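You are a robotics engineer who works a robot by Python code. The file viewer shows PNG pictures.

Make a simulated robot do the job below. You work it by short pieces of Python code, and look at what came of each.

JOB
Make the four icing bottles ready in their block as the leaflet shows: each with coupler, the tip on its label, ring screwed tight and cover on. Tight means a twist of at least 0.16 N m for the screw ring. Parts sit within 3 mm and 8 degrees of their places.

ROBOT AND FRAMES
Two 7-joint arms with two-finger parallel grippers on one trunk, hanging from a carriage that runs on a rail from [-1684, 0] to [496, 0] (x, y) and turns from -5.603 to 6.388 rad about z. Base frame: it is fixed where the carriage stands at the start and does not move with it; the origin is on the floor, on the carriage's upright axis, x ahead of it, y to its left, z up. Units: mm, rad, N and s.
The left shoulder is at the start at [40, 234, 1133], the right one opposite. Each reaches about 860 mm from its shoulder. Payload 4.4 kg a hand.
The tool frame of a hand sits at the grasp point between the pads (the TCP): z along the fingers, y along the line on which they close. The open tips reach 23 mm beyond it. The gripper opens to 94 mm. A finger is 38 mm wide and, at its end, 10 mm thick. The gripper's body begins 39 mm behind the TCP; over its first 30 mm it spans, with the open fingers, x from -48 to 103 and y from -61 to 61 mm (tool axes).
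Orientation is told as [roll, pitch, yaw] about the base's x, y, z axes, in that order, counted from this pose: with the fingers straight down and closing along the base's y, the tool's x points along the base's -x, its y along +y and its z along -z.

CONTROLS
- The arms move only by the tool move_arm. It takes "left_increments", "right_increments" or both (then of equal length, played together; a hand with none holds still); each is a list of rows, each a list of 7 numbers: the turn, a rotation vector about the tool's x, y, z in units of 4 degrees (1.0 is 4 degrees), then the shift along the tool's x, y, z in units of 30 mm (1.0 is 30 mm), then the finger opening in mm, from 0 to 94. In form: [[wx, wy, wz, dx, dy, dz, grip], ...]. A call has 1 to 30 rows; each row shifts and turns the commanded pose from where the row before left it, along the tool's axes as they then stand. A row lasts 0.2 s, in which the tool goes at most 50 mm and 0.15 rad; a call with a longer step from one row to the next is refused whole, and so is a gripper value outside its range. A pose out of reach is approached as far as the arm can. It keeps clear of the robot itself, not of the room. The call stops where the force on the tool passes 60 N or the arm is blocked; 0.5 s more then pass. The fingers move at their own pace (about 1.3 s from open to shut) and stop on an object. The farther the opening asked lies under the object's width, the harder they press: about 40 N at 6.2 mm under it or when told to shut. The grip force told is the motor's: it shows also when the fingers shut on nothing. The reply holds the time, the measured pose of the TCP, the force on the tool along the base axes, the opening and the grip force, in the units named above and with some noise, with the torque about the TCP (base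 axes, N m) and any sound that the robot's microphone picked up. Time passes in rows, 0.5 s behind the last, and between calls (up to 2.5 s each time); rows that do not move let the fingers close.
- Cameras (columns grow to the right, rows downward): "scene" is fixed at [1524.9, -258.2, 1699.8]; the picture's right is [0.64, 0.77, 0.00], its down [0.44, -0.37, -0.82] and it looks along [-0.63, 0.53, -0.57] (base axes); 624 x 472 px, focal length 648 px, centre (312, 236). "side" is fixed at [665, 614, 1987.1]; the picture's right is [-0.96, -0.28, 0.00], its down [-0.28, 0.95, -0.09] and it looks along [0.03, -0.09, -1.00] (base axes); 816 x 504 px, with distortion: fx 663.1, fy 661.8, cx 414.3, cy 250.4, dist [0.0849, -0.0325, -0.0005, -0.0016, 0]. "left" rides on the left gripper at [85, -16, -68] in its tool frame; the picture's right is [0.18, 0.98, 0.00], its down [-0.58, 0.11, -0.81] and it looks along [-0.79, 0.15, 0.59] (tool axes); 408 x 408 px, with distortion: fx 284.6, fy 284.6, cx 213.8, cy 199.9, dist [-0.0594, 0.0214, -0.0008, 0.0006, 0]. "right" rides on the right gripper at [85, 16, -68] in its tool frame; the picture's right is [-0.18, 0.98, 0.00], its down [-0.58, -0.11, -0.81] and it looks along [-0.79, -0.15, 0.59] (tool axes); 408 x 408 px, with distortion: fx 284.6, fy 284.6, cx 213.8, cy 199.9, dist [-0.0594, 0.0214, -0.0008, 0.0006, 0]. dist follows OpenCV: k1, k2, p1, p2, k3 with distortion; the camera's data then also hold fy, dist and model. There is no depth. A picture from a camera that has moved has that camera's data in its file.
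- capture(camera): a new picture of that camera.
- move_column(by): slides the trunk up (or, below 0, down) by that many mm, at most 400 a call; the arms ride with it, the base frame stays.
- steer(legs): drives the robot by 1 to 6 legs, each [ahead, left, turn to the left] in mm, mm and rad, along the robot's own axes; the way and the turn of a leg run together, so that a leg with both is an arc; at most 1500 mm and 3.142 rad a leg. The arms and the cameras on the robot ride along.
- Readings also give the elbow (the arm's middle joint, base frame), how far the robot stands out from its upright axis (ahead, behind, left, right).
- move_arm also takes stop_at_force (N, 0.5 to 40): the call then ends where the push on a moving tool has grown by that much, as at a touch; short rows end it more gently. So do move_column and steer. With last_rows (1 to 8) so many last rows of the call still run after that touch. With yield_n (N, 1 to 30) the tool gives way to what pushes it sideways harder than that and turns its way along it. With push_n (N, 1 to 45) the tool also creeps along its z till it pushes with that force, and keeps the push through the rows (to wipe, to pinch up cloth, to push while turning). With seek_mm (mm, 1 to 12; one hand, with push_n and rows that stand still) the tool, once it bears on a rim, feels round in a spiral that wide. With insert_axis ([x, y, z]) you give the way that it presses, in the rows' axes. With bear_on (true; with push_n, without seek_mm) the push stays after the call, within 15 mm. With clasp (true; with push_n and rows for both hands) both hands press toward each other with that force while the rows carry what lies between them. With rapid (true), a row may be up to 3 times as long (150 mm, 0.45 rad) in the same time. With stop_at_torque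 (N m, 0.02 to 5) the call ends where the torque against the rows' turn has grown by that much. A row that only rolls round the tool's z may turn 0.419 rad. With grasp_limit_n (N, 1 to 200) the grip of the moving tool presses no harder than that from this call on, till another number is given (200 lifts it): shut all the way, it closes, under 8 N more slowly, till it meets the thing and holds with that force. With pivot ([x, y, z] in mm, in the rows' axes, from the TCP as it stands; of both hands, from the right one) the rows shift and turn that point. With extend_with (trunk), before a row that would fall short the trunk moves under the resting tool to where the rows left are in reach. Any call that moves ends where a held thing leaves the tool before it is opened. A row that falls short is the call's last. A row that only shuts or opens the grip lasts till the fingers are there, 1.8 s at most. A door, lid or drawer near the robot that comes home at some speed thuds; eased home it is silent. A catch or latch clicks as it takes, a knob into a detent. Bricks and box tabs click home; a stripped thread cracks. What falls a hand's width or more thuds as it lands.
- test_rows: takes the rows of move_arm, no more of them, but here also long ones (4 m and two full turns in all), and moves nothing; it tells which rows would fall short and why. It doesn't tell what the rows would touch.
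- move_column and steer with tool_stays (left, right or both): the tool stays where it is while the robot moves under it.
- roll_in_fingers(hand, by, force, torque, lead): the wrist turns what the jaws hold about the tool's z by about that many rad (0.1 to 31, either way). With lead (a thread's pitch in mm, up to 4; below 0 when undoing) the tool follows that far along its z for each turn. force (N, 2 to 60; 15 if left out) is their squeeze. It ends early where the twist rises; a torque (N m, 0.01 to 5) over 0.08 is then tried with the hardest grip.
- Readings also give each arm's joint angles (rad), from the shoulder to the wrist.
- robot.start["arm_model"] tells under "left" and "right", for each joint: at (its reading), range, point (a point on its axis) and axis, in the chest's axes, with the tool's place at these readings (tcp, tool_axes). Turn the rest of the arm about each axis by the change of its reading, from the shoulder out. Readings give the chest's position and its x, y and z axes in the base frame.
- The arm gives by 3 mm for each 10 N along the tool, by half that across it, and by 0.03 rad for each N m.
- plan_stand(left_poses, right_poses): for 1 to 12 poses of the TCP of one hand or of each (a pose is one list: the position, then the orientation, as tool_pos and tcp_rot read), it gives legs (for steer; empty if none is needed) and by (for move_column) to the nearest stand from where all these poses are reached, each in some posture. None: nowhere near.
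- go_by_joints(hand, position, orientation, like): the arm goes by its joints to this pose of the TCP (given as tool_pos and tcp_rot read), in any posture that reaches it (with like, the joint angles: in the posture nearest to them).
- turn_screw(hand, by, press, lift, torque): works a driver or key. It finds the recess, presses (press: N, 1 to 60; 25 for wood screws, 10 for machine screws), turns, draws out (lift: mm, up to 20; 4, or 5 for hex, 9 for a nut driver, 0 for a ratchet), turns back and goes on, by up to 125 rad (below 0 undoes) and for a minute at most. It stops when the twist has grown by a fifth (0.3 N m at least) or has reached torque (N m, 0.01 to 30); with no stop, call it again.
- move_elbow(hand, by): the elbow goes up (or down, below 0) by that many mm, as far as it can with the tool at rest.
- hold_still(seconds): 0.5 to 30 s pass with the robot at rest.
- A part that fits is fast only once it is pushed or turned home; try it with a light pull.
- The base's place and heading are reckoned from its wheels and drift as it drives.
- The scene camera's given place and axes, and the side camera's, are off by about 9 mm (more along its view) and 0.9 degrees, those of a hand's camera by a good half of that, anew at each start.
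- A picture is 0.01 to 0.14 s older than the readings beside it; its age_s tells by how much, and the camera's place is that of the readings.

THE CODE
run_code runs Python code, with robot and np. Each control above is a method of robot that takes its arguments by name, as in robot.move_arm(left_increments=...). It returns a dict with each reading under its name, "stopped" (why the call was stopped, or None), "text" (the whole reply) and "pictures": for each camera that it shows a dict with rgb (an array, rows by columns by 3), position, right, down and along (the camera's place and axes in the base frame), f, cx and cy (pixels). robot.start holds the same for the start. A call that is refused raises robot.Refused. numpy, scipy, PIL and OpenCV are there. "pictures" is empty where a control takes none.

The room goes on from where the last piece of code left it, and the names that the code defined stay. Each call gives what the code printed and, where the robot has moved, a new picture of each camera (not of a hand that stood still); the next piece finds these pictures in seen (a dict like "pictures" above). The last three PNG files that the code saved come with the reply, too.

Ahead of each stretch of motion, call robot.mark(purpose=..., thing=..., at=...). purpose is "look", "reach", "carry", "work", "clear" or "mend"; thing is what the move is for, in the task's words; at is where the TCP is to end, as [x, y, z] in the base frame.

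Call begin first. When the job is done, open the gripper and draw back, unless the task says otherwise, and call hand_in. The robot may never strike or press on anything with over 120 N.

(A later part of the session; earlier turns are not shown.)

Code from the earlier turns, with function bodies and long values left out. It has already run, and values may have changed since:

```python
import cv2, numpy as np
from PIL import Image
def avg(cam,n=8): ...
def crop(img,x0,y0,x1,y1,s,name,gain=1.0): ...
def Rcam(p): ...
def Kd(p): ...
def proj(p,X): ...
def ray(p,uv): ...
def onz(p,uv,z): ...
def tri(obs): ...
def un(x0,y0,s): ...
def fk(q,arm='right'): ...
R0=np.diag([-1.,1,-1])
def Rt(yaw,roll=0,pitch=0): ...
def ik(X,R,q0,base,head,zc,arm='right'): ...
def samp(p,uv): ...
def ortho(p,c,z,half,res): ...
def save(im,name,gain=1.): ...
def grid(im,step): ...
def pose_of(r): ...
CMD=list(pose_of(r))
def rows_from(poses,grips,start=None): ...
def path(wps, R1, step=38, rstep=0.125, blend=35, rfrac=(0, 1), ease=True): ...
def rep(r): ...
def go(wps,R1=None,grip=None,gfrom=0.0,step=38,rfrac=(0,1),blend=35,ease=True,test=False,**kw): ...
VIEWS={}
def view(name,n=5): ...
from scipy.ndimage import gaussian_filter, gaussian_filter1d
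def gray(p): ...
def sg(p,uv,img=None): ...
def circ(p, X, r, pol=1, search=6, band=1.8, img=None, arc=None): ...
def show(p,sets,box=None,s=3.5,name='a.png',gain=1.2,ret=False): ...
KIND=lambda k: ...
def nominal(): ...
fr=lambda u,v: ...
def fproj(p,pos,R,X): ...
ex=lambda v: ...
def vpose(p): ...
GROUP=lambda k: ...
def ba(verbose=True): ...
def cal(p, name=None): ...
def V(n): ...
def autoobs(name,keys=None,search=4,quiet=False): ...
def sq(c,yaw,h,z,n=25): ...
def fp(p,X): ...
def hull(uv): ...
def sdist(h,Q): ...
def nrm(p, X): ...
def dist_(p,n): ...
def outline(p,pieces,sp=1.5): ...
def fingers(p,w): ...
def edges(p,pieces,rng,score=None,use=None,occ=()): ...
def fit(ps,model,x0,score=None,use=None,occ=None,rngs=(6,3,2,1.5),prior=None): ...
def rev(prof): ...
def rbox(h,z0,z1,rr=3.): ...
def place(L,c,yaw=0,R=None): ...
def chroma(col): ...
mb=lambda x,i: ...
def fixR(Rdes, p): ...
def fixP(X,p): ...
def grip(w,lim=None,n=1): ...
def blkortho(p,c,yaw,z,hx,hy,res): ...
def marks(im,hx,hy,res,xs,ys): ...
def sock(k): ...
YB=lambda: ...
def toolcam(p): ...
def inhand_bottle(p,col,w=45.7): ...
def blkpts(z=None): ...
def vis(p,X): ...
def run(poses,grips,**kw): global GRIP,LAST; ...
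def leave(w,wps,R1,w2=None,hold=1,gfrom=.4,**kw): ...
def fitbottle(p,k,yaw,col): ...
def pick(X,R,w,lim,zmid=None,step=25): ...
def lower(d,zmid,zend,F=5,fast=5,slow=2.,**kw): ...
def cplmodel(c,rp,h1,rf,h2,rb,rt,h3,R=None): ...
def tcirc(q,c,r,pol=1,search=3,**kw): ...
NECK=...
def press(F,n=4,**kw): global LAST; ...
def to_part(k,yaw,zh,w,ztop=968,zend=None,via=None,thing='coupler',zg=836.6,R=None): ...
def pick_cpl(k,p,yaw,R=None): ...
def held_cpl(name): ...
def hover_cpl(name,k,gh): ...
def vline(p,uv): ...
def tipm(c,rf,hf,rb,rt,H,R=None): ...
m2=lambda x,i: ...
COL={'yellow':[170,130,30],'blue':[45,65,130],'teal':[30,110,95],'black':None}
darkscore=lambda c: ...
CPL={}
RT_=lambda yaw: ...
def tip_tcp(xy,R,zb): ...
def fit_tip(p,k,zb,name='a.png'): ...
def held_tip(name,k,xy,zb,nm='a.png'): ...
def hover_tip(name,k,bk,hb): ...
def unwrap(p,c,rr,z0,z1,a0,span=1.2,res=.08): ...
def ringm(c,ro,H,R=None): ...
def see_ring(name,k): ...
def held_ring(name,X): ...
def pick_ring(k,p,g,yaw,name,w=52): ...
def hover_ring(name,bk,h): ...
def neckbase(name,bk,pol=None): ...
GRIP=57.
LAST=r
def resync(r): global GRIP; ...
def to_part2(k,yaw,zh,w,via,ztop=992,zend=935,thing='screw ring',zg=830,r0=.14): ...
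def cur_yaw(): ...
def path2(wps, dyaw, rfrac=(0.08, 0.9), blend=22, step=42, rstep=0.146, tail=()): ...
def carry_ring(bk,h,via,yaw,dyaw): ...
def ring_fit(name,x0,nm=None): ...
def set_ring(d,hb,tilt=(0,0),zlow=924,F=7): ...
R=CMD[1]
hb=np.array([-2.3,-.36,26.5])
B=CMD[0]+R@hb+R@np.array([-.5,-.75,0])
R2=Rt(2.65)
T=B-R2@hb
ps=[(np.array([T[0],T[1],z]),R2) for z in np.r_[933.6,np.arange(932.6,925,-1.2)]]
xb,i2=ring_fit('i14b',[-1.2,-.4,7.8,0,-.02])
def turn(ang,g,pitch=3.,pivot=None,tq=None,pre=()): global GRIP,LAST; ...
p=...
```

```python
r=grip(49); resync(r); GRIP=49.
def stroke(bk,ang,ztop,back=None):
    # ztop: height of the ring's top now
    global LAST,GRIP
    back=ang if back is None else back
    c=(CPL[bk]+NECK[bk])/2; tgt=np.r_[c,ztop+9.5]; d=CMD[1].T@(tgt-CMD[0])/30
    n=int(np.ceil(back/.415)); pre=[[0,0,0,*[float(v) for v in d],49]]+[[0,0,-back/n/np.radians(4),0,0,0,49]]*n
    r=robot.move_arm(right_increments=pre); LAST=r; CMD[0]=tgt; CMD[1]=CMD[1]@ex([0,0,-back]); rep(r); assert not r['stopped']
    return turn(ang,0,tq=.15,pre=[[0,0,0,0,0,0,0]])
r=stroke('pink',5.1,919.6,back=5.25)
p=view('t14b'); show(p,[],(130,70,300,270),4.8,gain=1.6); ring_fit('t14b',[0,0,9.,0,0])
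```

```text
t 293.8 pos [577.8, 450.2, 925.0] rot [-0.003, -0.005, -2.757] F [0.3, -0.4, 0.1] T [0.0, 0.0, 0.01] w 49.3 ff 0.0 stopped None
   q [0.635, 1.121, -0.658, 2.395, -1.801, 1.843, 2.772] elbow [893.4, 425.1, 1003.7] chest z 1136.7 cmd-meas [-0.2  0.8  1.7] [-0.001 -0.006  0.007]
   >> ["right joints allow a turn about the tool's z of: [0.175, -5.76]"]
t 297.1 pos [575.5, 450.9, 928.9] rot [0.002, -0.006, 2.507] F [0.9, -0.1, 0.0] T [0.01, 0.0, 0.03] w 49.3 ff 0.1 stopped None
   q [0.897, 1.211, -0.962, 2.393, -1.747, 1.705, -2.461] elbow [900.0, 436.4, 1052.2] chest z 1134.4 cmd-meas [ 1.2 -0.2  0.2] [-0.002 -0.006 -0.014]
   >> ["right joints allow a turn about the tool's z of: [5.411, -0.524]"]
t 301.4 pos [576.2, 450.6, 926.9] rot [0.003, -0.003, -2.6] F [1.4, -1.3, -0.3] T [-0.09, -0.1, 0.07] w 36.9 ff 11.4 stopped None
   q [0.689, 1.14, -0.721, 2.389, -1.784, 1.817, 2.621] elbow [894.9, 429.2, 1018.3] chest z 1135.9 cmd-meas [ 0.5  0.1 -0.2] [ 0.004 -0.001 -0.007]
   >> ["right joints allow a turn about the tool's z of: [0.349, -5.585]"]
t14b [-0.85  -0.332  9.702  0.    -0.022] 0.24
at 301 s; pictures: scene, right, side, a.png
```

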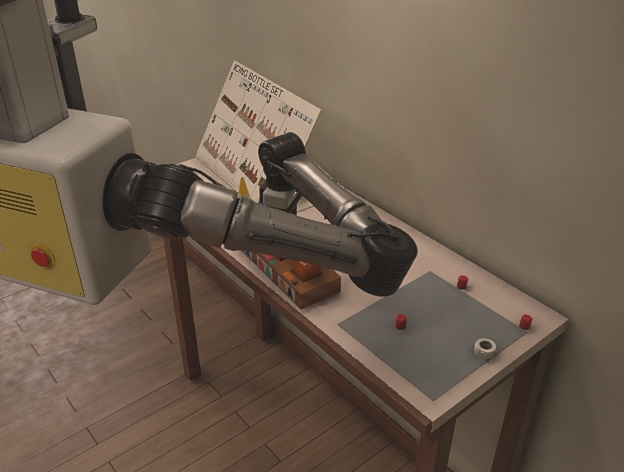

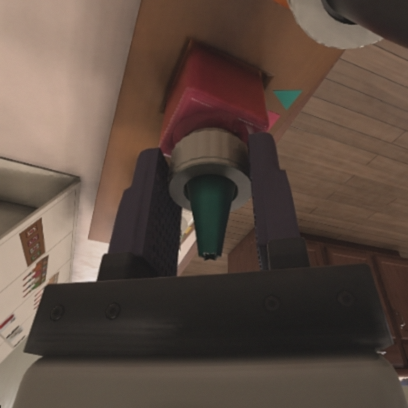

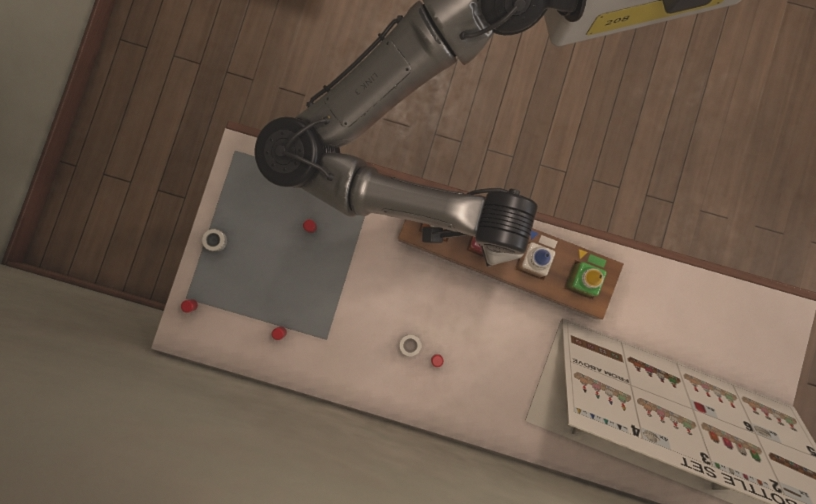

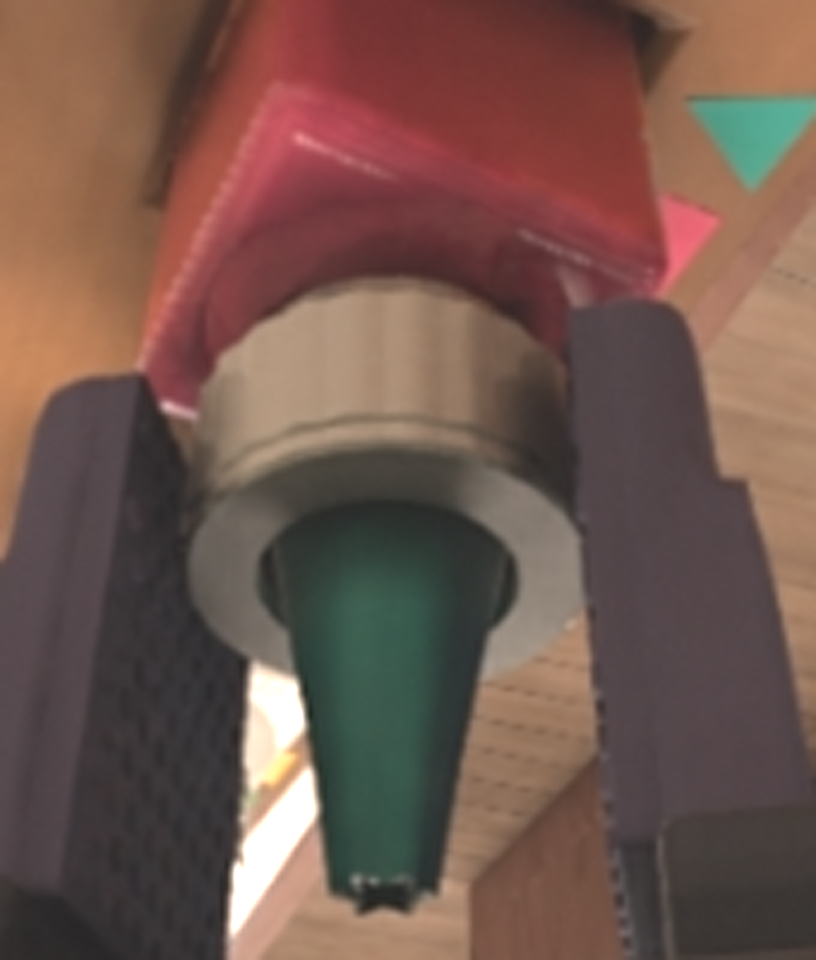

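```python
r=grip(49); resync(r); GRIP=49.
r=stroke('pink',5.1,917.1)
p=view('t14c'); ring_fit('t14c',[0,0,9.,0,0]); show(p,[],(130,70,300,290),4,'b.png',gain=1.6)
assert not r['stopped']
r=robot.roll_in_fingers(hand='right',by=9,force=15,torque=0.23,lead=3); LAST=r; resync(r); rep(r)
p=view('t14d'); ring_fit('t14d',[0,0,9.,0,0]); show(p,[],(130,70,300,290),4,gain=1.6)
```

```text
t 302.2 pos [577.3, 450.7, 925.9] rot [-0.007, 0.0, -2.598] F [1.3, -0.4, 1.3] T [0.04, 0.0, 0.0] w 49.1 ff 0.0 stopped None
   q [0.688, 1.143, -0.721, 2.395, -1.796, 1.813, 2.621] elbow [894.2, 426.6, 1014.3] chest z 1135.8 cmd-meas [-0.6  0.   0.8] [-0.006 -0.004 -0.009]
   >> ["right joints allow a turn about the tool's z of: [0.349, -5.585]"]
t 305.4 pos [575.9, 450.5, 927.1] rot [-0.002, -0.004, 2.507] F [-0.3, 1.0, 0.0] T [-0.01, 0.0, -0.02] w 49.1 ff 0.0 stopped None
   q [0.874, 1.204, -0.948, 2.395, -1.765, 1.71, -2.459] elbow [899.9, 434.9, 1045.0] chest z 1136.4 cmd-meas [ 0.8  0.2 -0.5] [-0.004 -0.002 -0.005]
   >> ["right joints allow a turn about the tool's z of: [5.411, -0.524]"]
t 309.9 pos [574.9, 451.5, 925.5] rot [-0.001, 0.004, -2.599] F [1.8, -1.9, 0.8] T [-0.22, -0.25, 0.08] w 36.9 ff 12.0 stopped None
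   q [0.695, 1.134, -0.726, 2.389, -1.792, 1.824, 2.625] elbow [890.0, 426.8, 1012.5] chest z 1134.7 cmd-meas [ 1.8 -0.8 -1.3] [-0.003  0.003  0.001]
   >> ["right joints allow a turn about the tool's z of: [0.349, -5.585]"]
t14c [ 1.28  -0.091  8.823  0.011 -0.072] 0.25
t 344.3 pos [575.4, 448.8, 924.1] rot [0.011, 0.013, 0.34] F [0.3, -0.7, 0.4] T [-0.02, 0.02, -0.02] w 56.4 ff 0.0 stopped the twist at the wrist rose to the torque asked for
   q [0.757, 1.176, -0.815, 2.4, -1.784, 1.752, -0.302] elbow [899.8, 429.4, 1029.8] chest z 1134.7 cmd-meas [0. 0. 0.] [-0.006 -0.016  0.   ]
   >> ['fingers rolled: 3.211', 'strokes: 4', 'stopped: the twist at the wrist rose to the torque asked for']
t14d [ 0.486  0.399  7.966  0.027 -0.089] 0.26
at 344 s; pictures: scene, right, side, b.png, a.png
```

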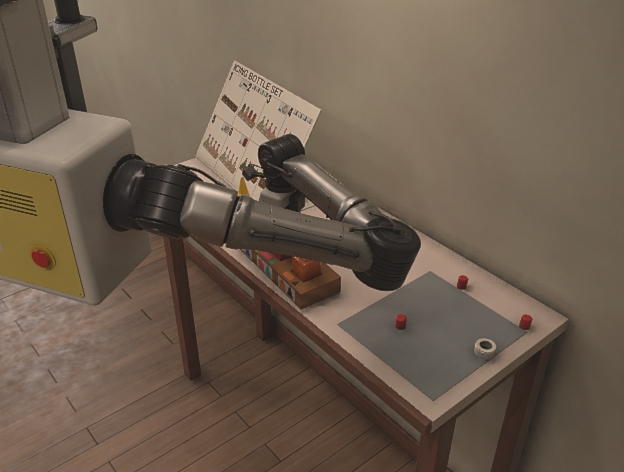

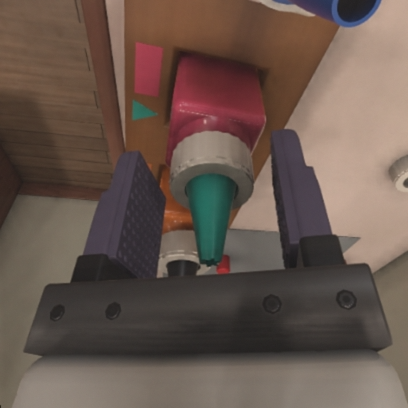

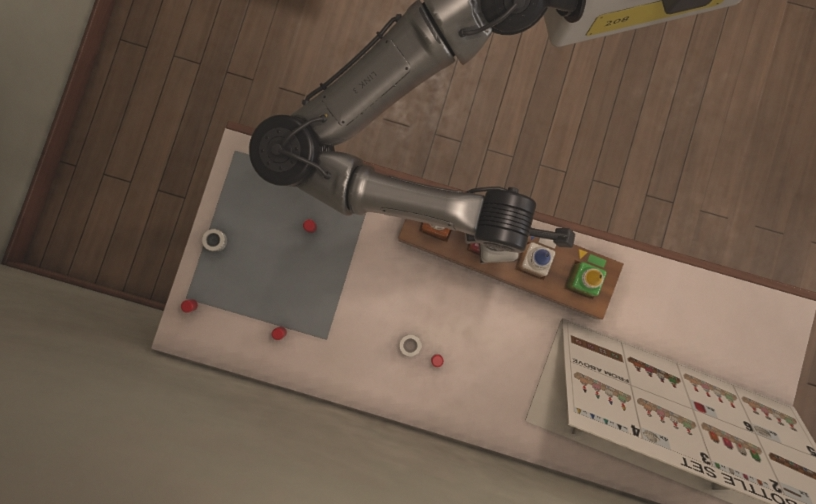

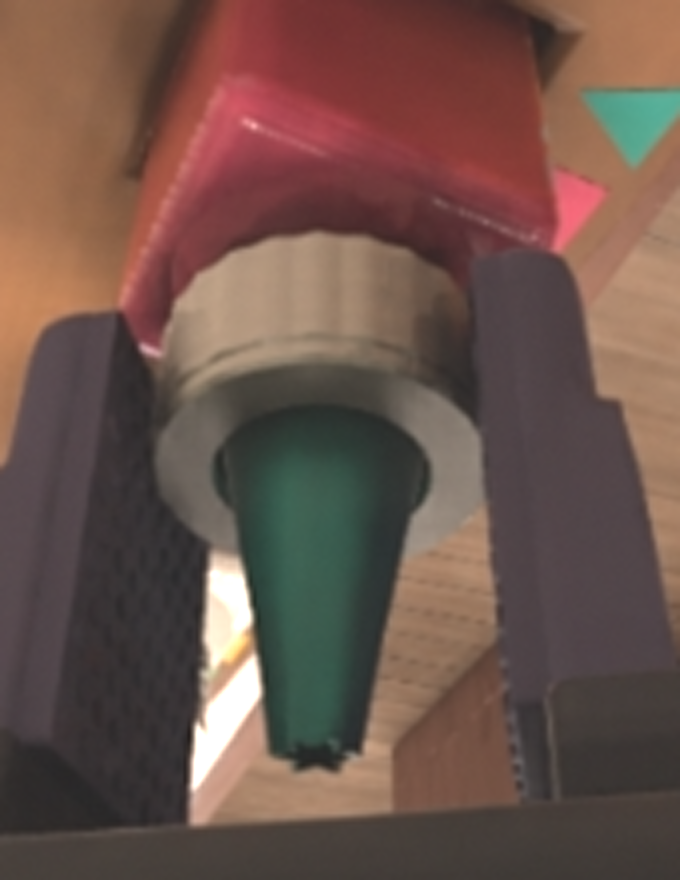

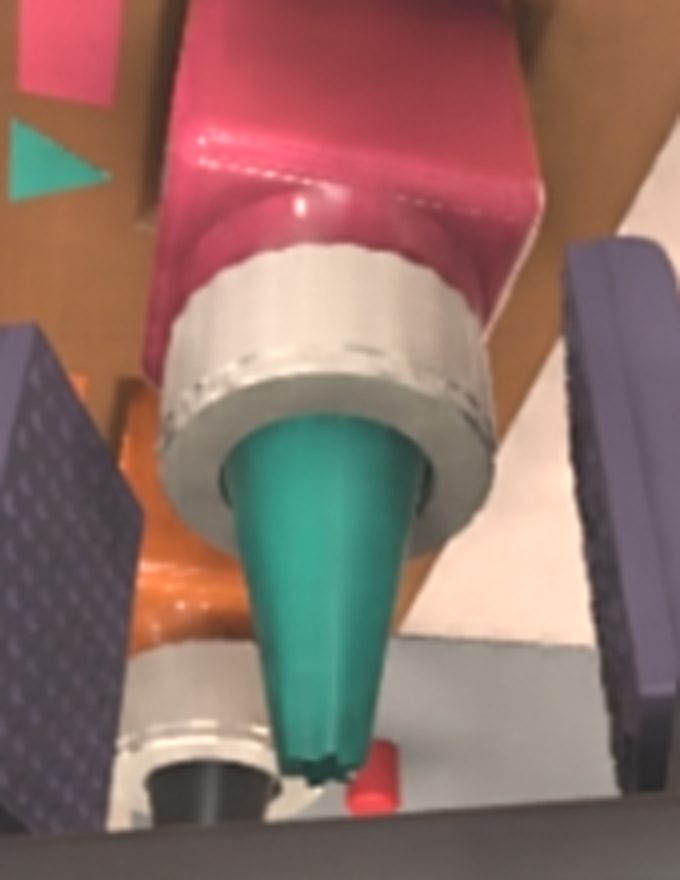

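```python
def tipfit(name,k,ring):
    q=toolcam(VIEWS[name]); 
    m=lambda x,i:[place(rev([(8.9,13),(x[5],40)]),[x[0],x[1],x[2]],R=ex([x[3],x[4],0])@R0)]
    x0=[ring[0],ring[1],ring[2]+5,0,0,3.4]
    occ=[[place(rev([(10,0),(10,-6)]),[ring[0],ring[1],ring[2]])]]
    x,E=fit(q,m,x0,score=chroma(COL[k]) if COL[k] else darkscore,occ=occ,rngs=(8,4,2),prior=[.1,1,5,.03,.005,.3])
    return x
ims=[]
for n in['i13b','t13','i14b','t14','t14b','t14c','t14d']:
    ims.append(show(VIEWS[n],[],(160,110,262,285),2.2*1,gain=1.7,ret=True))
im=np.hstack([cv2.resize(i,(216,385)) for i in ims])
for y in range(0,385,22): im[y,::4]=(0,255,255)
Image.fromarray(im).save('a.png')
# centre-line profiles
import itertools
for n in['i13b','t13','i14b','t14','t14b','t14c','t14d']:
    f=VIEWS[n]['f32'][:,207:214].mean(1); gr=np.linalg.norm(np.gradient(gaussian_filter1d(f,.6,axis=0),axis=0),axis=1)
    pk=[(round(i+.5*(gr[i-1]-gr[i+1])/(gr[i-1]-2*gr[i]+gr[i+1]),1),int(gr[i])) for i in range(112,282) if gr[i]>7 and gr[i]>gr[i-1] and gr[i]>=gr[i+1]]
    print(n,np.round(V(n)['TP'],1),[(float(a),b) for a,b in pk])
a=show(V('t13'),[],(130,40,300,290),4,gain=1.6,ret=True); b=show(V('t14d'),[],(130,40,300,290),4,gain=1.3,ret=True); Image.fromarray(np.hstack([a,b])).save('b.png')
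```

```text
i13b [666.4 442.4 931.4] [(119.30000305175781, 19), (124.69999694824219, 13), (127.0, 13), (154.8000030517578, 8), (157.5, 8), (160.3000030517578, 10), (163.10000610351562, 25), (173.5, 21), (241.10000610351562, 7), (246.8000030517578, 82), (262.5, 37), (274.0, 40)]
t13 [666.5 440.9 920.4] [(117.19999694824219, 10), (132.60000610351562, 35), (163.3000030517578, 10), (166.39999389648438, 32), (176.1999969482422, 18), (273.1000061035156, 16)]
i14b [578.  448.5 928.5] [(124.69999694824219, 10), (133.0, 7), (135.89999389648438, 18), (169.6999969482422, 26), (179.60000610351562, 9), (248.89999389648438, 8), (254.1999969482422, 26), (274.1000061035156, 31)]
t14 [578.  450.  925.9] [(128.5, 13), (135.6999969482422, 18), (161.39999389648438, 10), (163.89999389648438, 11), (168.8000030517578, 18), (253.10000610351562, 7), (256.0, 17), (260.5, 84), (265.70001220703125, 10), (269.3999938964844, 10), (274.0, 58)]
t14b [576.6 450.  926.5] [(127.30000305175781, 19), (130.10000610351562, 15), (155.39999389648438, 9), (157.8000030517578, 11), (161.8000030517578, 22), (254.0, 20), (259.0, 45), (274.1000061035156, 28)]
t14c [575.4 451.2 925.6] [(127.69999694824219, 31), (152.39999389648438, 7), (155.0, 7), (158.5, 12), (159.6999969482422, 13), (256.1000061035156, 11), (261.79998779296875, 38), (274.1000061035156, 30)]
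t14d [575.6 448.7 924.4] [(114.69999694824219, 16), (130.6999969482422, 35), (162.89999389648438, 36), (173.0, 12), (258.8999938964844, 18), (265.8999938964844, 45), (269.29998779296875, 8), (274.0, 32)]
at 344 s; pictures: a.png, b.png
```

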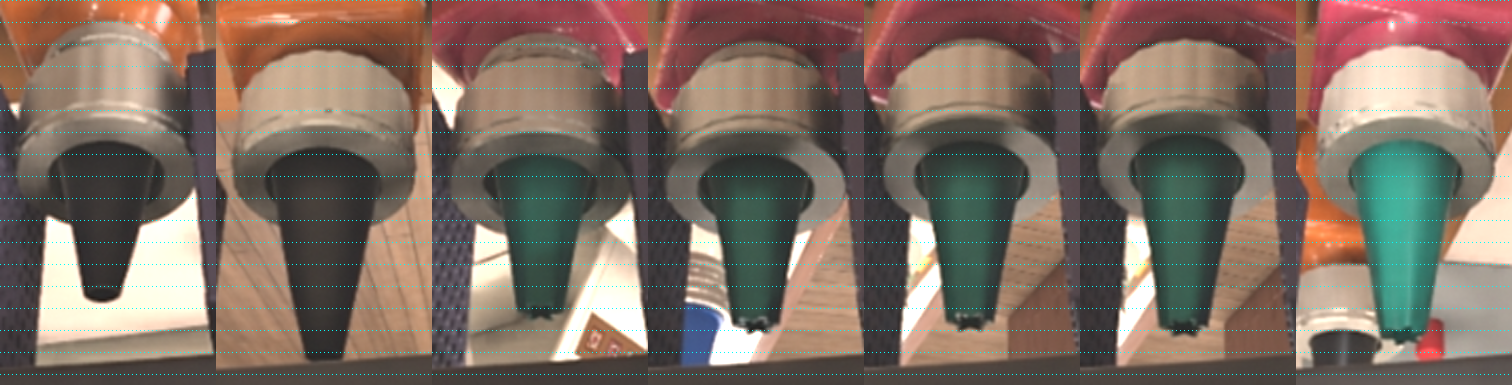

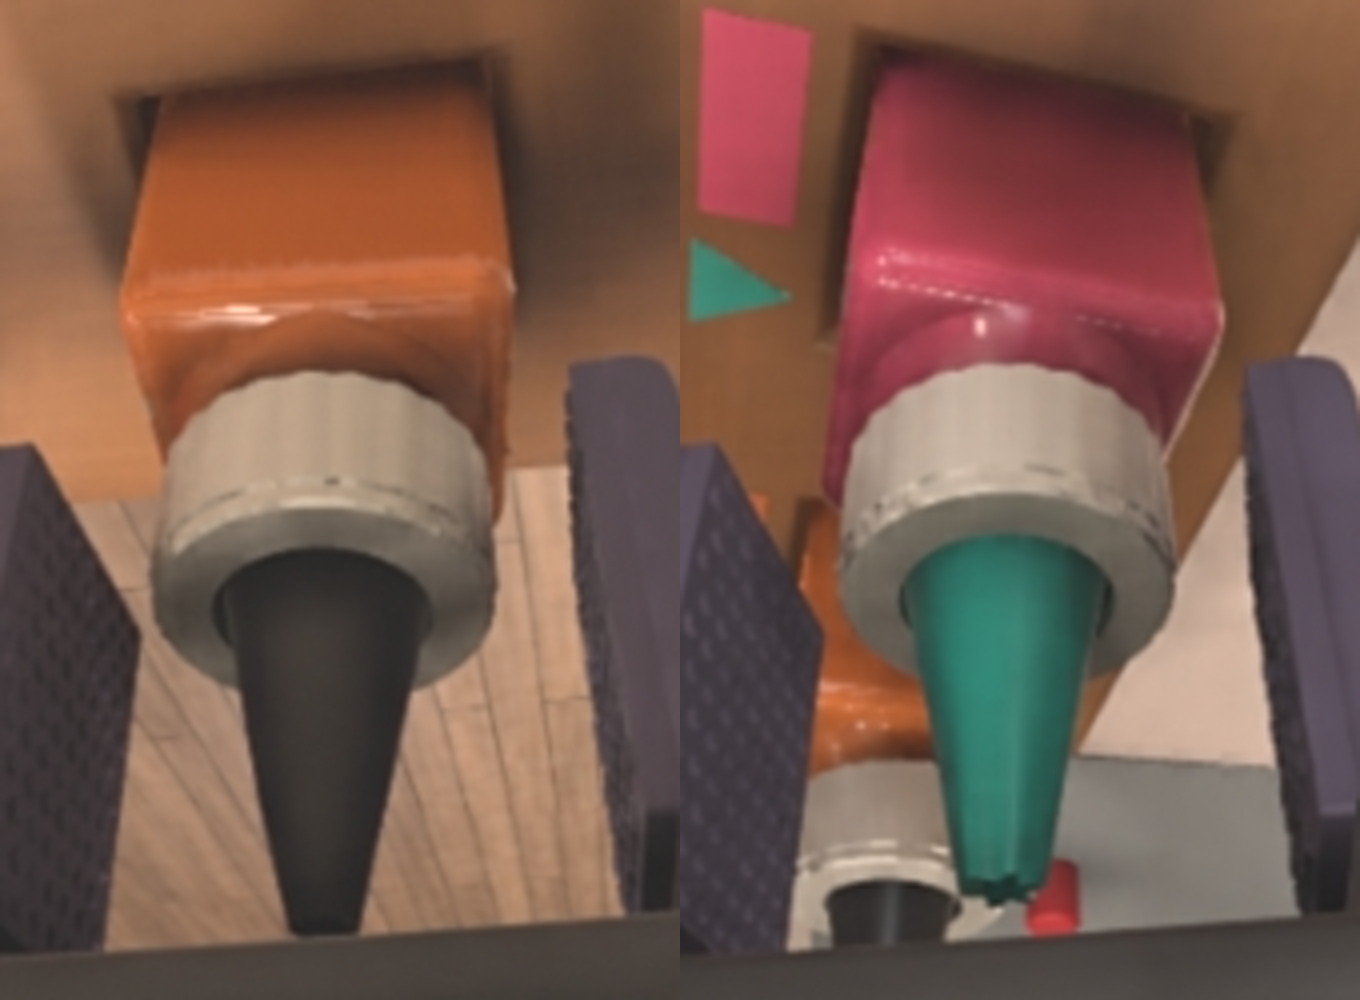

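```python
CMD[1]=Rt(.34,.005,.006)
r=to_part2('ring4',.6,876,56,[[700,480,990]],ztop=994)
p,g=see_ring('v17','ring4')
```

```text
17 every row is in reach
t 348.2 pos [1036.7, 583.5, 871.4] rot [0.006, 0.005, 0.602] F [-0.1, -0.7, 0.4] T [-0.01, 0.02, 0.0] w 56.4 ff 0.0 stopped None
   q [0.778, 1.836, -1.377, 1.398, -1.237, 1.044, -2.162] elbow [1011.8, 295.7, 1188.6] chest z 1134.6 cmd-meas [ 1.2 -1.1  4.6] [-0.002 -0.008 -0.002]
   >> ["right joints allow a turn about the tool's z of: [5.236, -0.873]"]
  ring4 ok d [ 0.  -0.5] r 12.33 res 0.0 57
  hole [1037.87  582.12  820.18] 12.34 BA [1037.9  582.2  820.2] TP [1036.9  584.   871.9] CMD [1037.5  582.7  874.6]
at 348 s; pictures: scene, right, side, a.png
```

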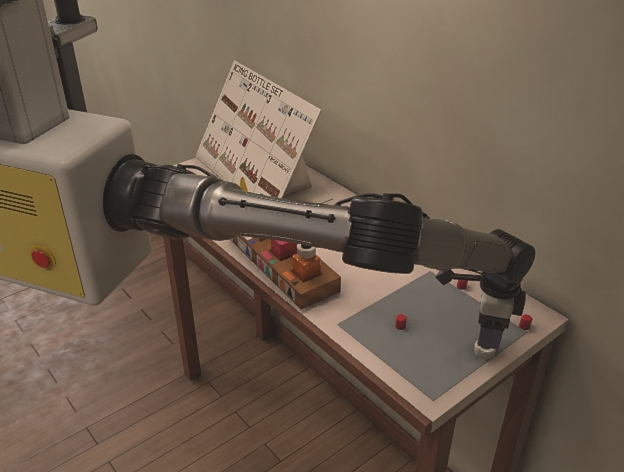

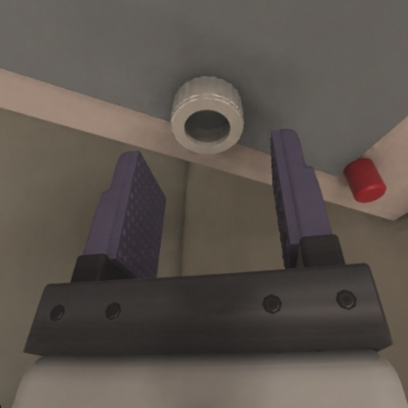

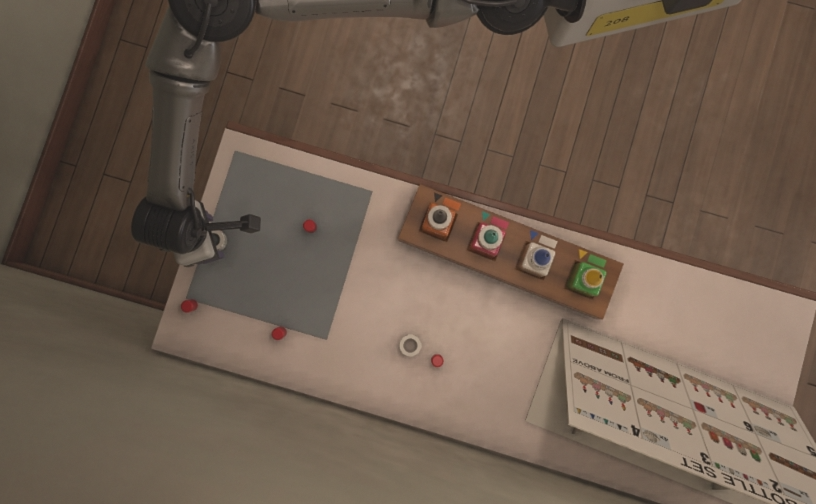

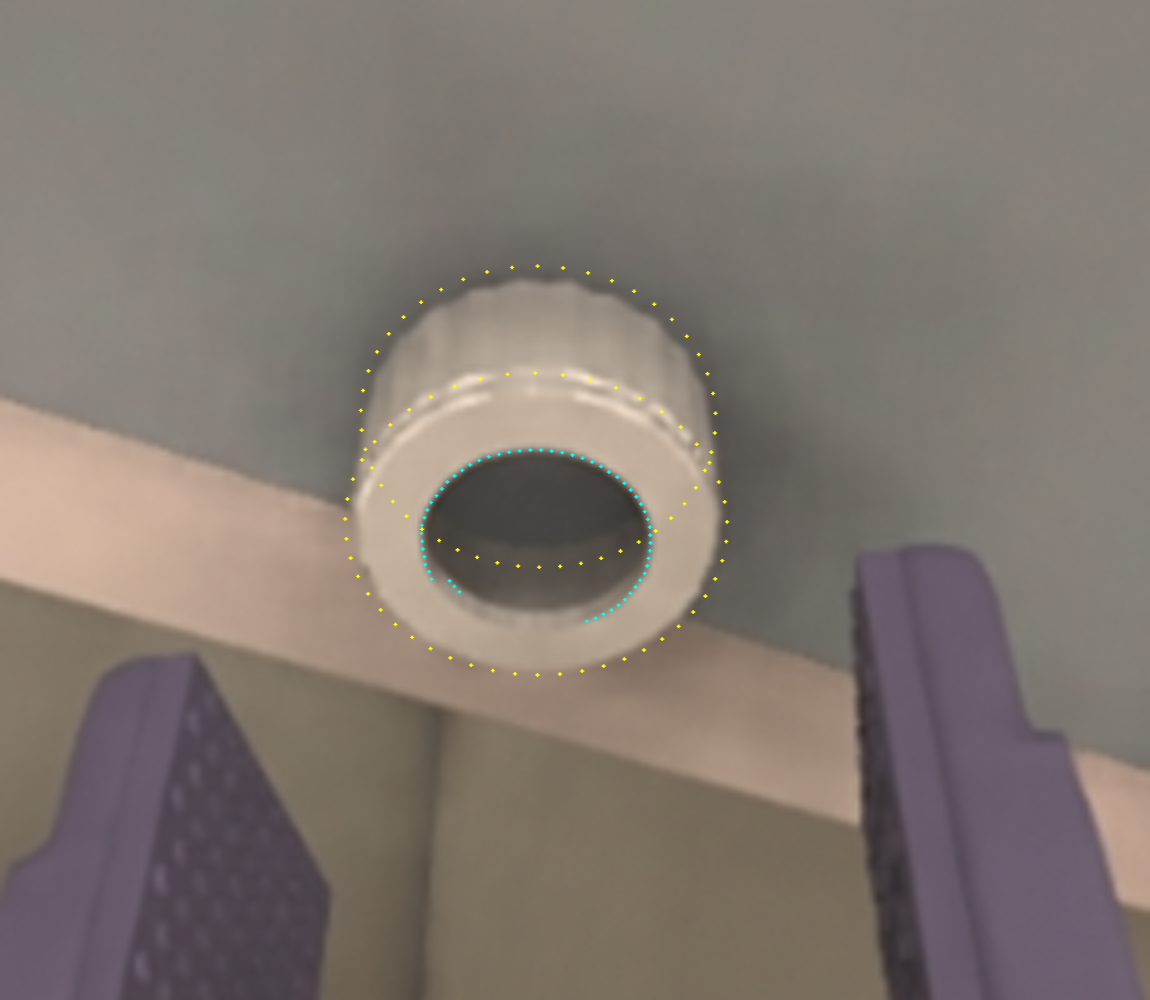

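```python
CMD[1]=ex([.001,.0065,0])@CMD[1]; CMD[0][2]=871.7
def held_ring(name,X):
    v=view(name); zt=cal(v)['TP'][2]-X[2]; x,im=ring_fit(name,[0,-.3,zt,0,0]); Image.fromarray(im).save('b.png')
    xx=x[0]+(x[2]-zt)*.5*1.25   # half-way to the height known from the readings
    return {'X':np.array([xx,x[1]-19*x[3],(x[2]+zt)/2]),'tilt':x[3:]}
h=pick_ring('ring4',p,g,.6,'g12'); print(h); assert np.abs(h['X'][:2]).max()<3
r=carry_ring('white',h,[[700,500,1003]],2.65,2.05)
d=hover_ring('h15','white',h); neckbase('h15','white')
xb,i2=ring_fit('h15',[*h['X'],0,0])
```

```text
t 351.3 pos [1037.7, 583.5, 830.3] rot [-0.001, 0.003, 0.603] F [-0.4, 0.6, -0.2] T [-0.01, 0.0, 0.03] w 37.4 ff 11.2 stopped None
   q [0.749, 1.78, -1.438, 1.363, -1.223, 0.958, -2.171] elbow [1007.1, 311.5, 1169.5] chest z 1134.6 cmd-meas [ 0.7 -2.4 -1. ] [ 0.003 -0.002 -0.003]
   >> ["right joints allow a turn about the tool's z of: [5.236, -0.873]"]
g12 [-1.1870e+00 -4.6100e-01  1.1514e+01  2.0000e-03 -1.1000e-02] 0.11
{'X': array([-0.48852287, -0.50029544, 10.95444006]), 'tilt': array([ 0.00208272, -0.01119956])}
21 every row is in reach
t 355.9 pos [488.9, 457.2, 944.1] rot [-0.002, -0.002, 2.652] F [0.0, 0.5, 0.1] T [-0.02, 0.0, -0.01] w 37.2 ff 12.0 stopped None
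   q [1.253, 0.967, -1.278, 2.262, -1.695, 1.707, -2.443] elbow [809.2, 495.1, 1066.9] chest z 1131.5 cmd-meas [-1.7  1.1  0.9] [-0.003 -0.001 -0.002]
   >> ["right joints allow a turn about the tool's z of: [5.411, -0.524]"]
  ring bottom [489.2 458.2 913.4] neck [487. 459.] TP [489.4 457.4 943.4] shift [-2.19  0.79]
h15 neck base [487.4  458.71] r 16.4 in tool [-2.29 -0.09 50.39] TP [489.4 457.4 943.4]
h15 [-1.290e+00 -5.530e-01  1.164e+01  8.000e-03 -1.400e-02] 0.2
at 356 s; pictures: scene, right, side, b.png, a.png
```

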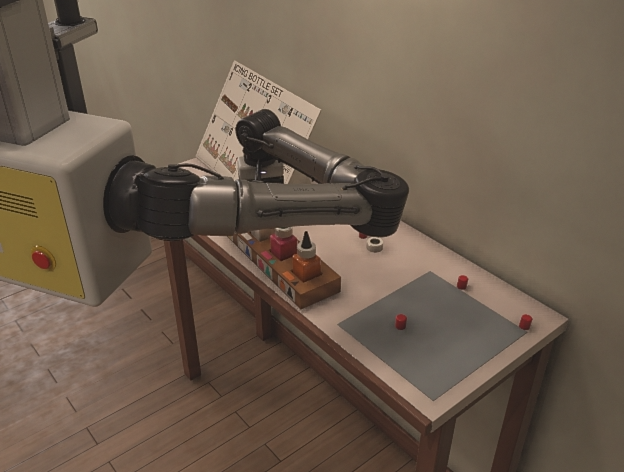

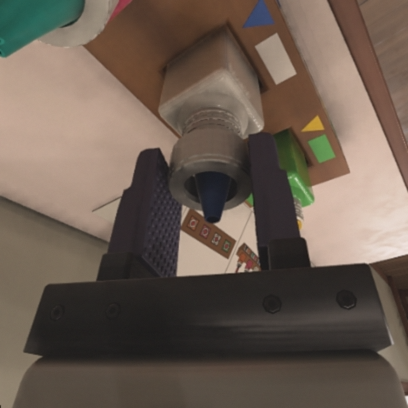

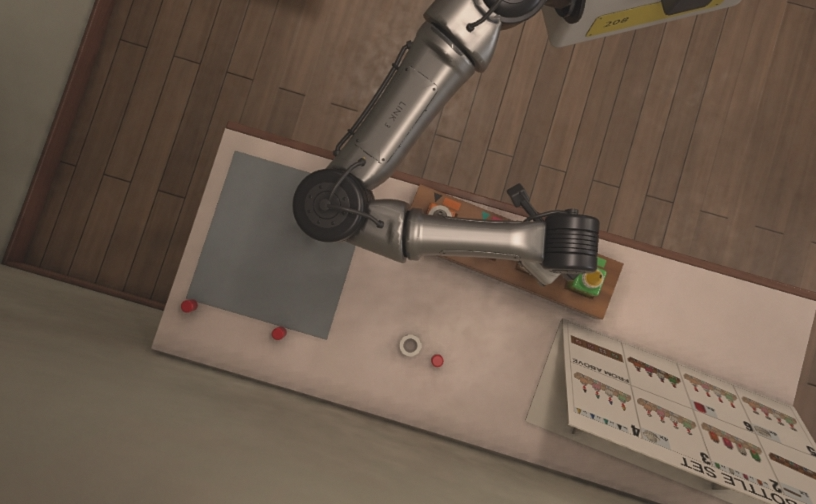

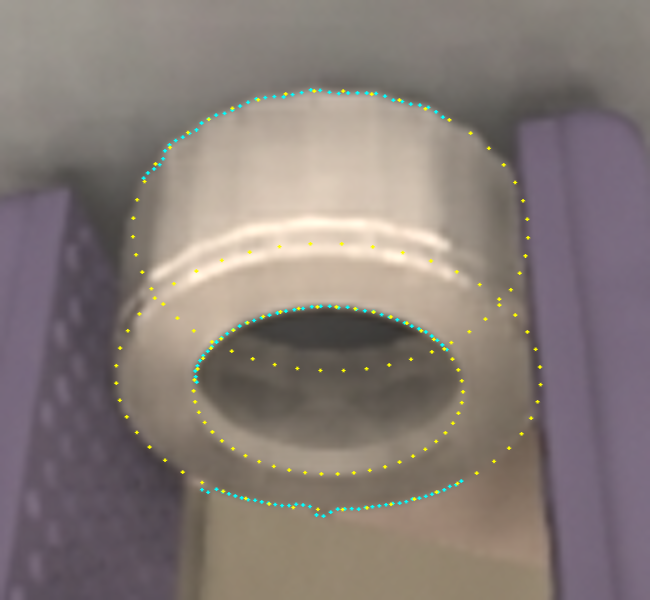

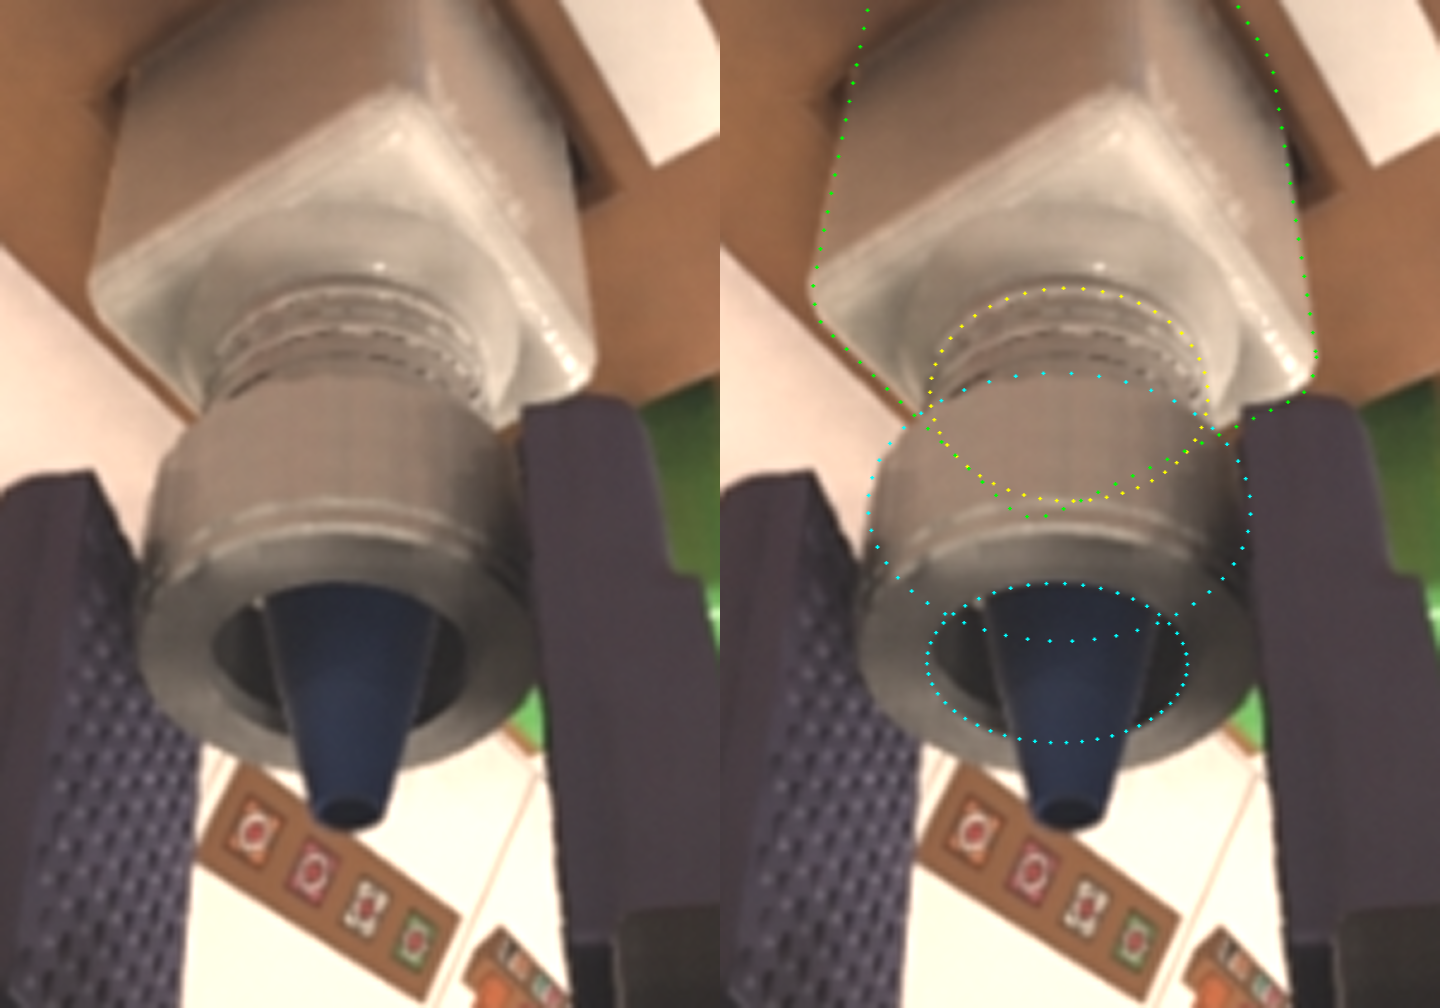

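```python
def set_ring(d,zlow,F=8):
    c=CMD[0].copy(); R=CMD[1]; T=c+np.r_[d,0]
    zs=np.r_[c[2]-1,np.arange(c[2]-2.5,zlow-.1,-1.5)]
    ps=[(np.array([T[0],T[1],z]),R) for z in zs]
    return run(ps,[0]*len(ps),stop_at_force=F)
CMD[0][2]=943.8
r=set_ring([-1.65,.55],927)
p=view('i15'); xb,i2=ring_fit('i15',[-.8,-.4,10.5,0,0]); neckbase('i15','white'); print('ring top',V('i15')['TP'][2]-xb[2])
show(p,[],(130,70,300,270),4.8,gain=1.6)
```

```text
t 358.9 pos [485.7, 457.1, 933.0] rot [0.0, -0.003, 2.652] F [0.4, 0.0, -0.1] T [-0.02, 0.0, -0.02] w 37.2 ff 11.8 stopped stopped in row 11 (right hand): the force on the tool changed by as much as was asked; the commanded pose now lies on the row's line, as far along as the tool got
   q [1.232, 0.962, -1.29, 2.251, -1.724, 1.689, -2.45] elbow [807.9, 492.0, 1058.6] chest z 1131.5 cmd-meas [0.4 1.4 0. ] [-0.001 -0.002 -0.002]
   >> ["right joints allow a turn about the tool's z of: [5.411, -0.524]", "stopped in row 11 (right hand): the force on the tool changed by as much as was asked; the commanded pose now lies on the row's line, as far along as the tool got"]
i15 [-1.0820e+00 -4.7900e-01  1.1442e+01  0.0000e+00 -7.0000e-03] 0.13
i15 neck base [485.19 458.06] r 16.3 in tool [-1.14 -0.13 40.27] TP [486.2 457.3 933.3]
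ring top 921.8265455686764
at 359 s; pictures: scene, right, side, a.png
```

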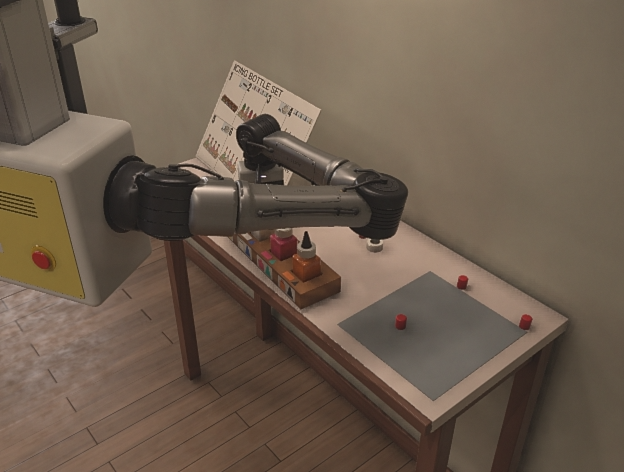

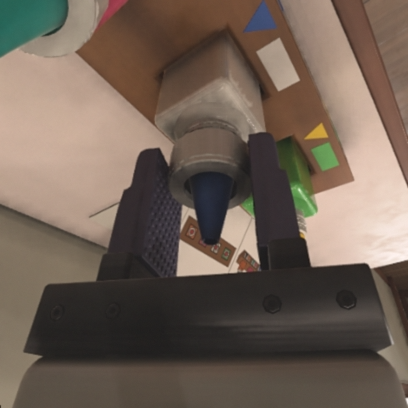

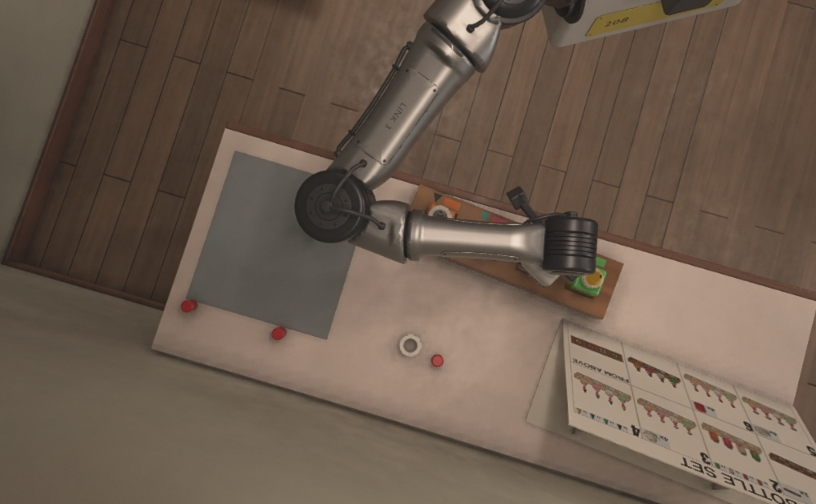

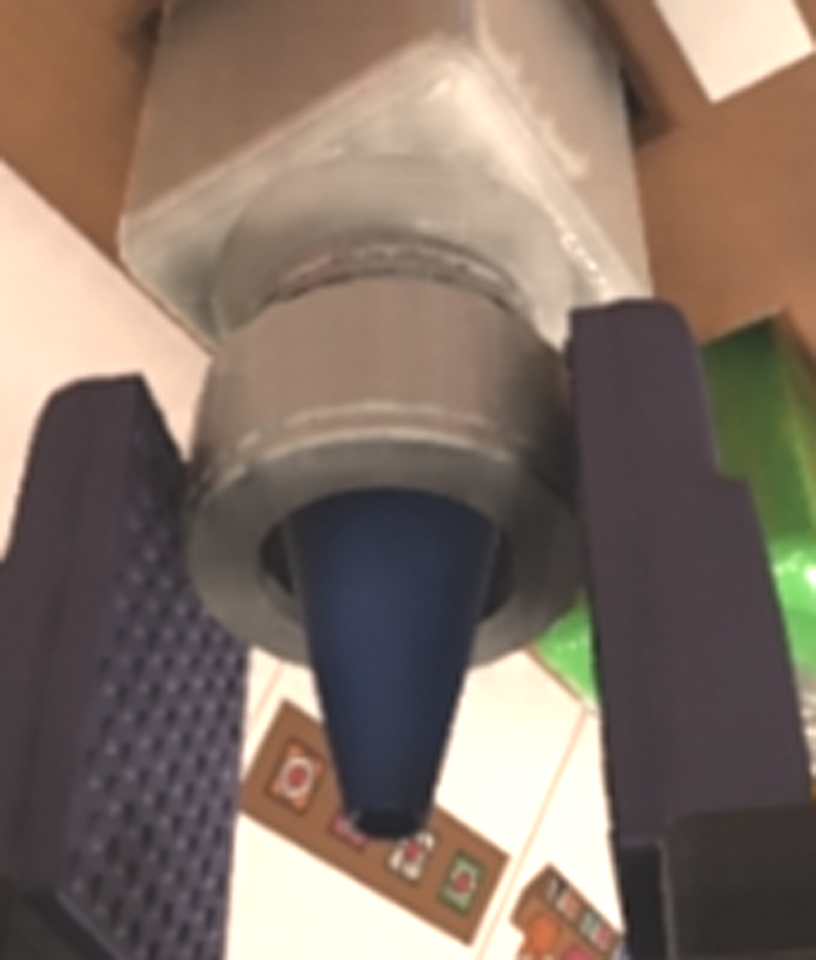

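```python
robot.mark(purpose='work',thing='screw ring',at=[487,459,923])
def prof(n):
    f=VIEWS[n]['f32'][:,207:214].mean(1); gr=np.linalg.norm(np.gradient(gaussian_filter1d(f,.6,axis=0),axis=0),axis=1)
    print('  ',n,np.round(V(n)['TP'],1),[(round(float(i+.5*(gr[i-1]-gr[i+1])/(gr[i-1]-2*gr[i]+gr[i+1])),1),int(gr[i])) for i in range(112,282) if gr[i]>9 and gr[i]>gr[i-1] and gr[i]>=gr[i+1]])
def run_down(bk,tag,pivot,a1=5.2):
    r=turn(a1,0,pivot=pivot,tq=.15); assert not r['stopped']; view(tag+'a'); prof(tag+'a')
    z=922.3-a1*3/2/np.pi
    for s in 'bc':
        r=grip(49); resync(r); globals()['GRIP']=49.
        r=stroke(bk,5.15,z); z-=5.15*3/2/np.pi; view(tag+s); prof(tag+s); assert not r['stopped']
prof('i15'); run_down('white','t15',[-.7,-.2,0])
Image.fromarray(np.hstack([show(VIEWS['t15'+s],[],(150,90,280,285),3.8,gain=1.6,ret=True) for s in'abc'])).save('a.png')
```

```text
i15 [486.2 457.3 933.3] [(116.6, 10), (120.1, 9), (127.6, 12), (152.9, 12), (155.6, 11), (158.2, 12), (161.1, 24), (170.9, 18), (244.5, 28), (250.2, 10), (256.9, 41), (274.1, 85)]
t 362.4 pos [484.9, 459.7, 929.7] rot [0.007, 0.003, -2.543] F [1.0, -0.4, 0.3] T [-0.08, -0.09, 0.02] w 37.1 ff 11.4 stopped None
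   q [1.063, 0.92, -1.089, 2.243, -1.766, 1.808, 2.719] elbow [806.3, 486.6, 1024.0] chest z 1131.7 cmd-meas [ 1.3 -0.5  0.8] [ 0.005  0.007 -0.007]
   >> ["right joints allow a turn about the tool's z of: [0.349, -5.76]"]
   t15a [485.8 459.6 929.9] [(116.2, 9), (122.4, 10), (128.2, 21), (161.1, 22), (171.2, 14), (242.8, 22), (245.3, 31), (250.1, 48), (274.1, 28)]
t 363.2 pos [485.0, 459.6, 929.8] rot [-0.003, 0.001, -2.545] F [-1.3, -0.3, -0.2] T [0.04, -0.03, -0.01] w 49.0 ff 0.1 stopped None
   q [1.061, 0.923, -1.089, 2.248, -1.772, 1.803, 2.719] elbow [807.0, 484.2, 1022.9] chest z 1131.8 cmd-meas [ 1.2 -0.4  0.7] [-0.003 -0.001 -0.005]
   >> ["right joints allow a turn about the tool's z of: [0.349, -5.76]"]
t 366.5 pos [488.6, 459.9, 930.8] rot [0.001, 0.006, 2.605] F [0.8, -0.1, -0.9] T [-0.02, -0.04, 0.0] w 49.0 ff 0.0 stopped None
   q [1.262, 0.974, -1.332, 2.25, -1.712, 1.665, -2.409] elbow [812.2, 494.9, 1069.3] chest z 1129.7 cmd-meas [-1.6 -0.9 -1.5] [0.004 0.005 0.   ]
   >> ["right joints allow a turn about the tool's z of: [5.411, -0.524]"]
t 371.0 pos [487.0, 459.0, 927.1] rot [0.005, -0.003, -2.554] F [-2.0, -0.7, 2.9] T [-0.07, 0.01, 0.07] w 36.8 ff 11.1 stopped None
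   q [1.045, 0.929, -1.087, 2.248, -1.778, 1.796, 2.723] elbow [807.9, 479.8, 1026.8] chest z 1134.6 cmd-meas [-0.  -0.  -0.2] [0.006 0.    0.009]
   >> ["right joints allow a turn about the tool's z of: [0.349, -5.76]"]
   t15b [488.1 459.1 927.7] [(119.0, 10), (128.4, 10), (131.2, 21), (163.8, 24), (251.2, 28), (253.9, 40), (258.0, 53), (274.1, 28)]
t 371.7 pos [488.0, 458.6, 926.1] rot [0.0, 0.0, -2.552] F [-0.5, 0.0, -0.1] T [0.0, -0.03, 0.01] w 48.6 ff 0.2 stopped None
   q [1.044, 0.929, -1.089, 2.25, -1.784, 1.796, 2.721] elbow [808.4, 480.2, 1018.2] chest z 1134.5 cmd-meas [-1.   0.4  0.8] [0.    0.    0.007]
   >> ["right joints allow a turn about the tool's z of: [0.349, -5.76]"]
t 375.0 pos [486.6, 459.5, 927.5] rot [0.0, -0.004, 2.607] F [0.3, 0.8, -0.9] T [0.03, -0.01, -0.02] w 48.6 ff 0.1 stopped None
   q [1.251, 0.97, -1.335, 2.248, -1.731, 1.656, -2.412] elbow [812.1, 492.7, 1065.6] chest z 1134.3 cmd-meas [ 0.4 -0.5 -0.6] [-0.002 -0.003 -0.009]
   >> ["right joints allow a turn about the tool's z of: [5.411, -0.524]"]
t 379.4 pos [486.5, 458.7, 926.4] rot [0.003, 0.0, -2.547] F [-0.6, -2.9, 3.4] T [-0.13, -0.03, 0.02] w 37.6 ff 11.1 stopped None
   q [1.044, 0.923, -1.082, 2.246, -1.778, 1.806, 2.717] elbow [802.5, 482.3, 1020.4] chest z 1129.9 cmd-meas [ 0.5  0.3 -2. ] [ 0.002  0.002 -0.005]
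   >> ["right joints allow a turn about the tool's z of: [0.349, -5.76]"]
   t15c [487.6 458.8 926.4] [(128.4, 27), (161.2, 24), (171.2, 11), (254.8, 12), (257.0, 24), (261.7, 39), (274.1, 28)]
at 379 s; pictures: scene, right, side, a.png
```

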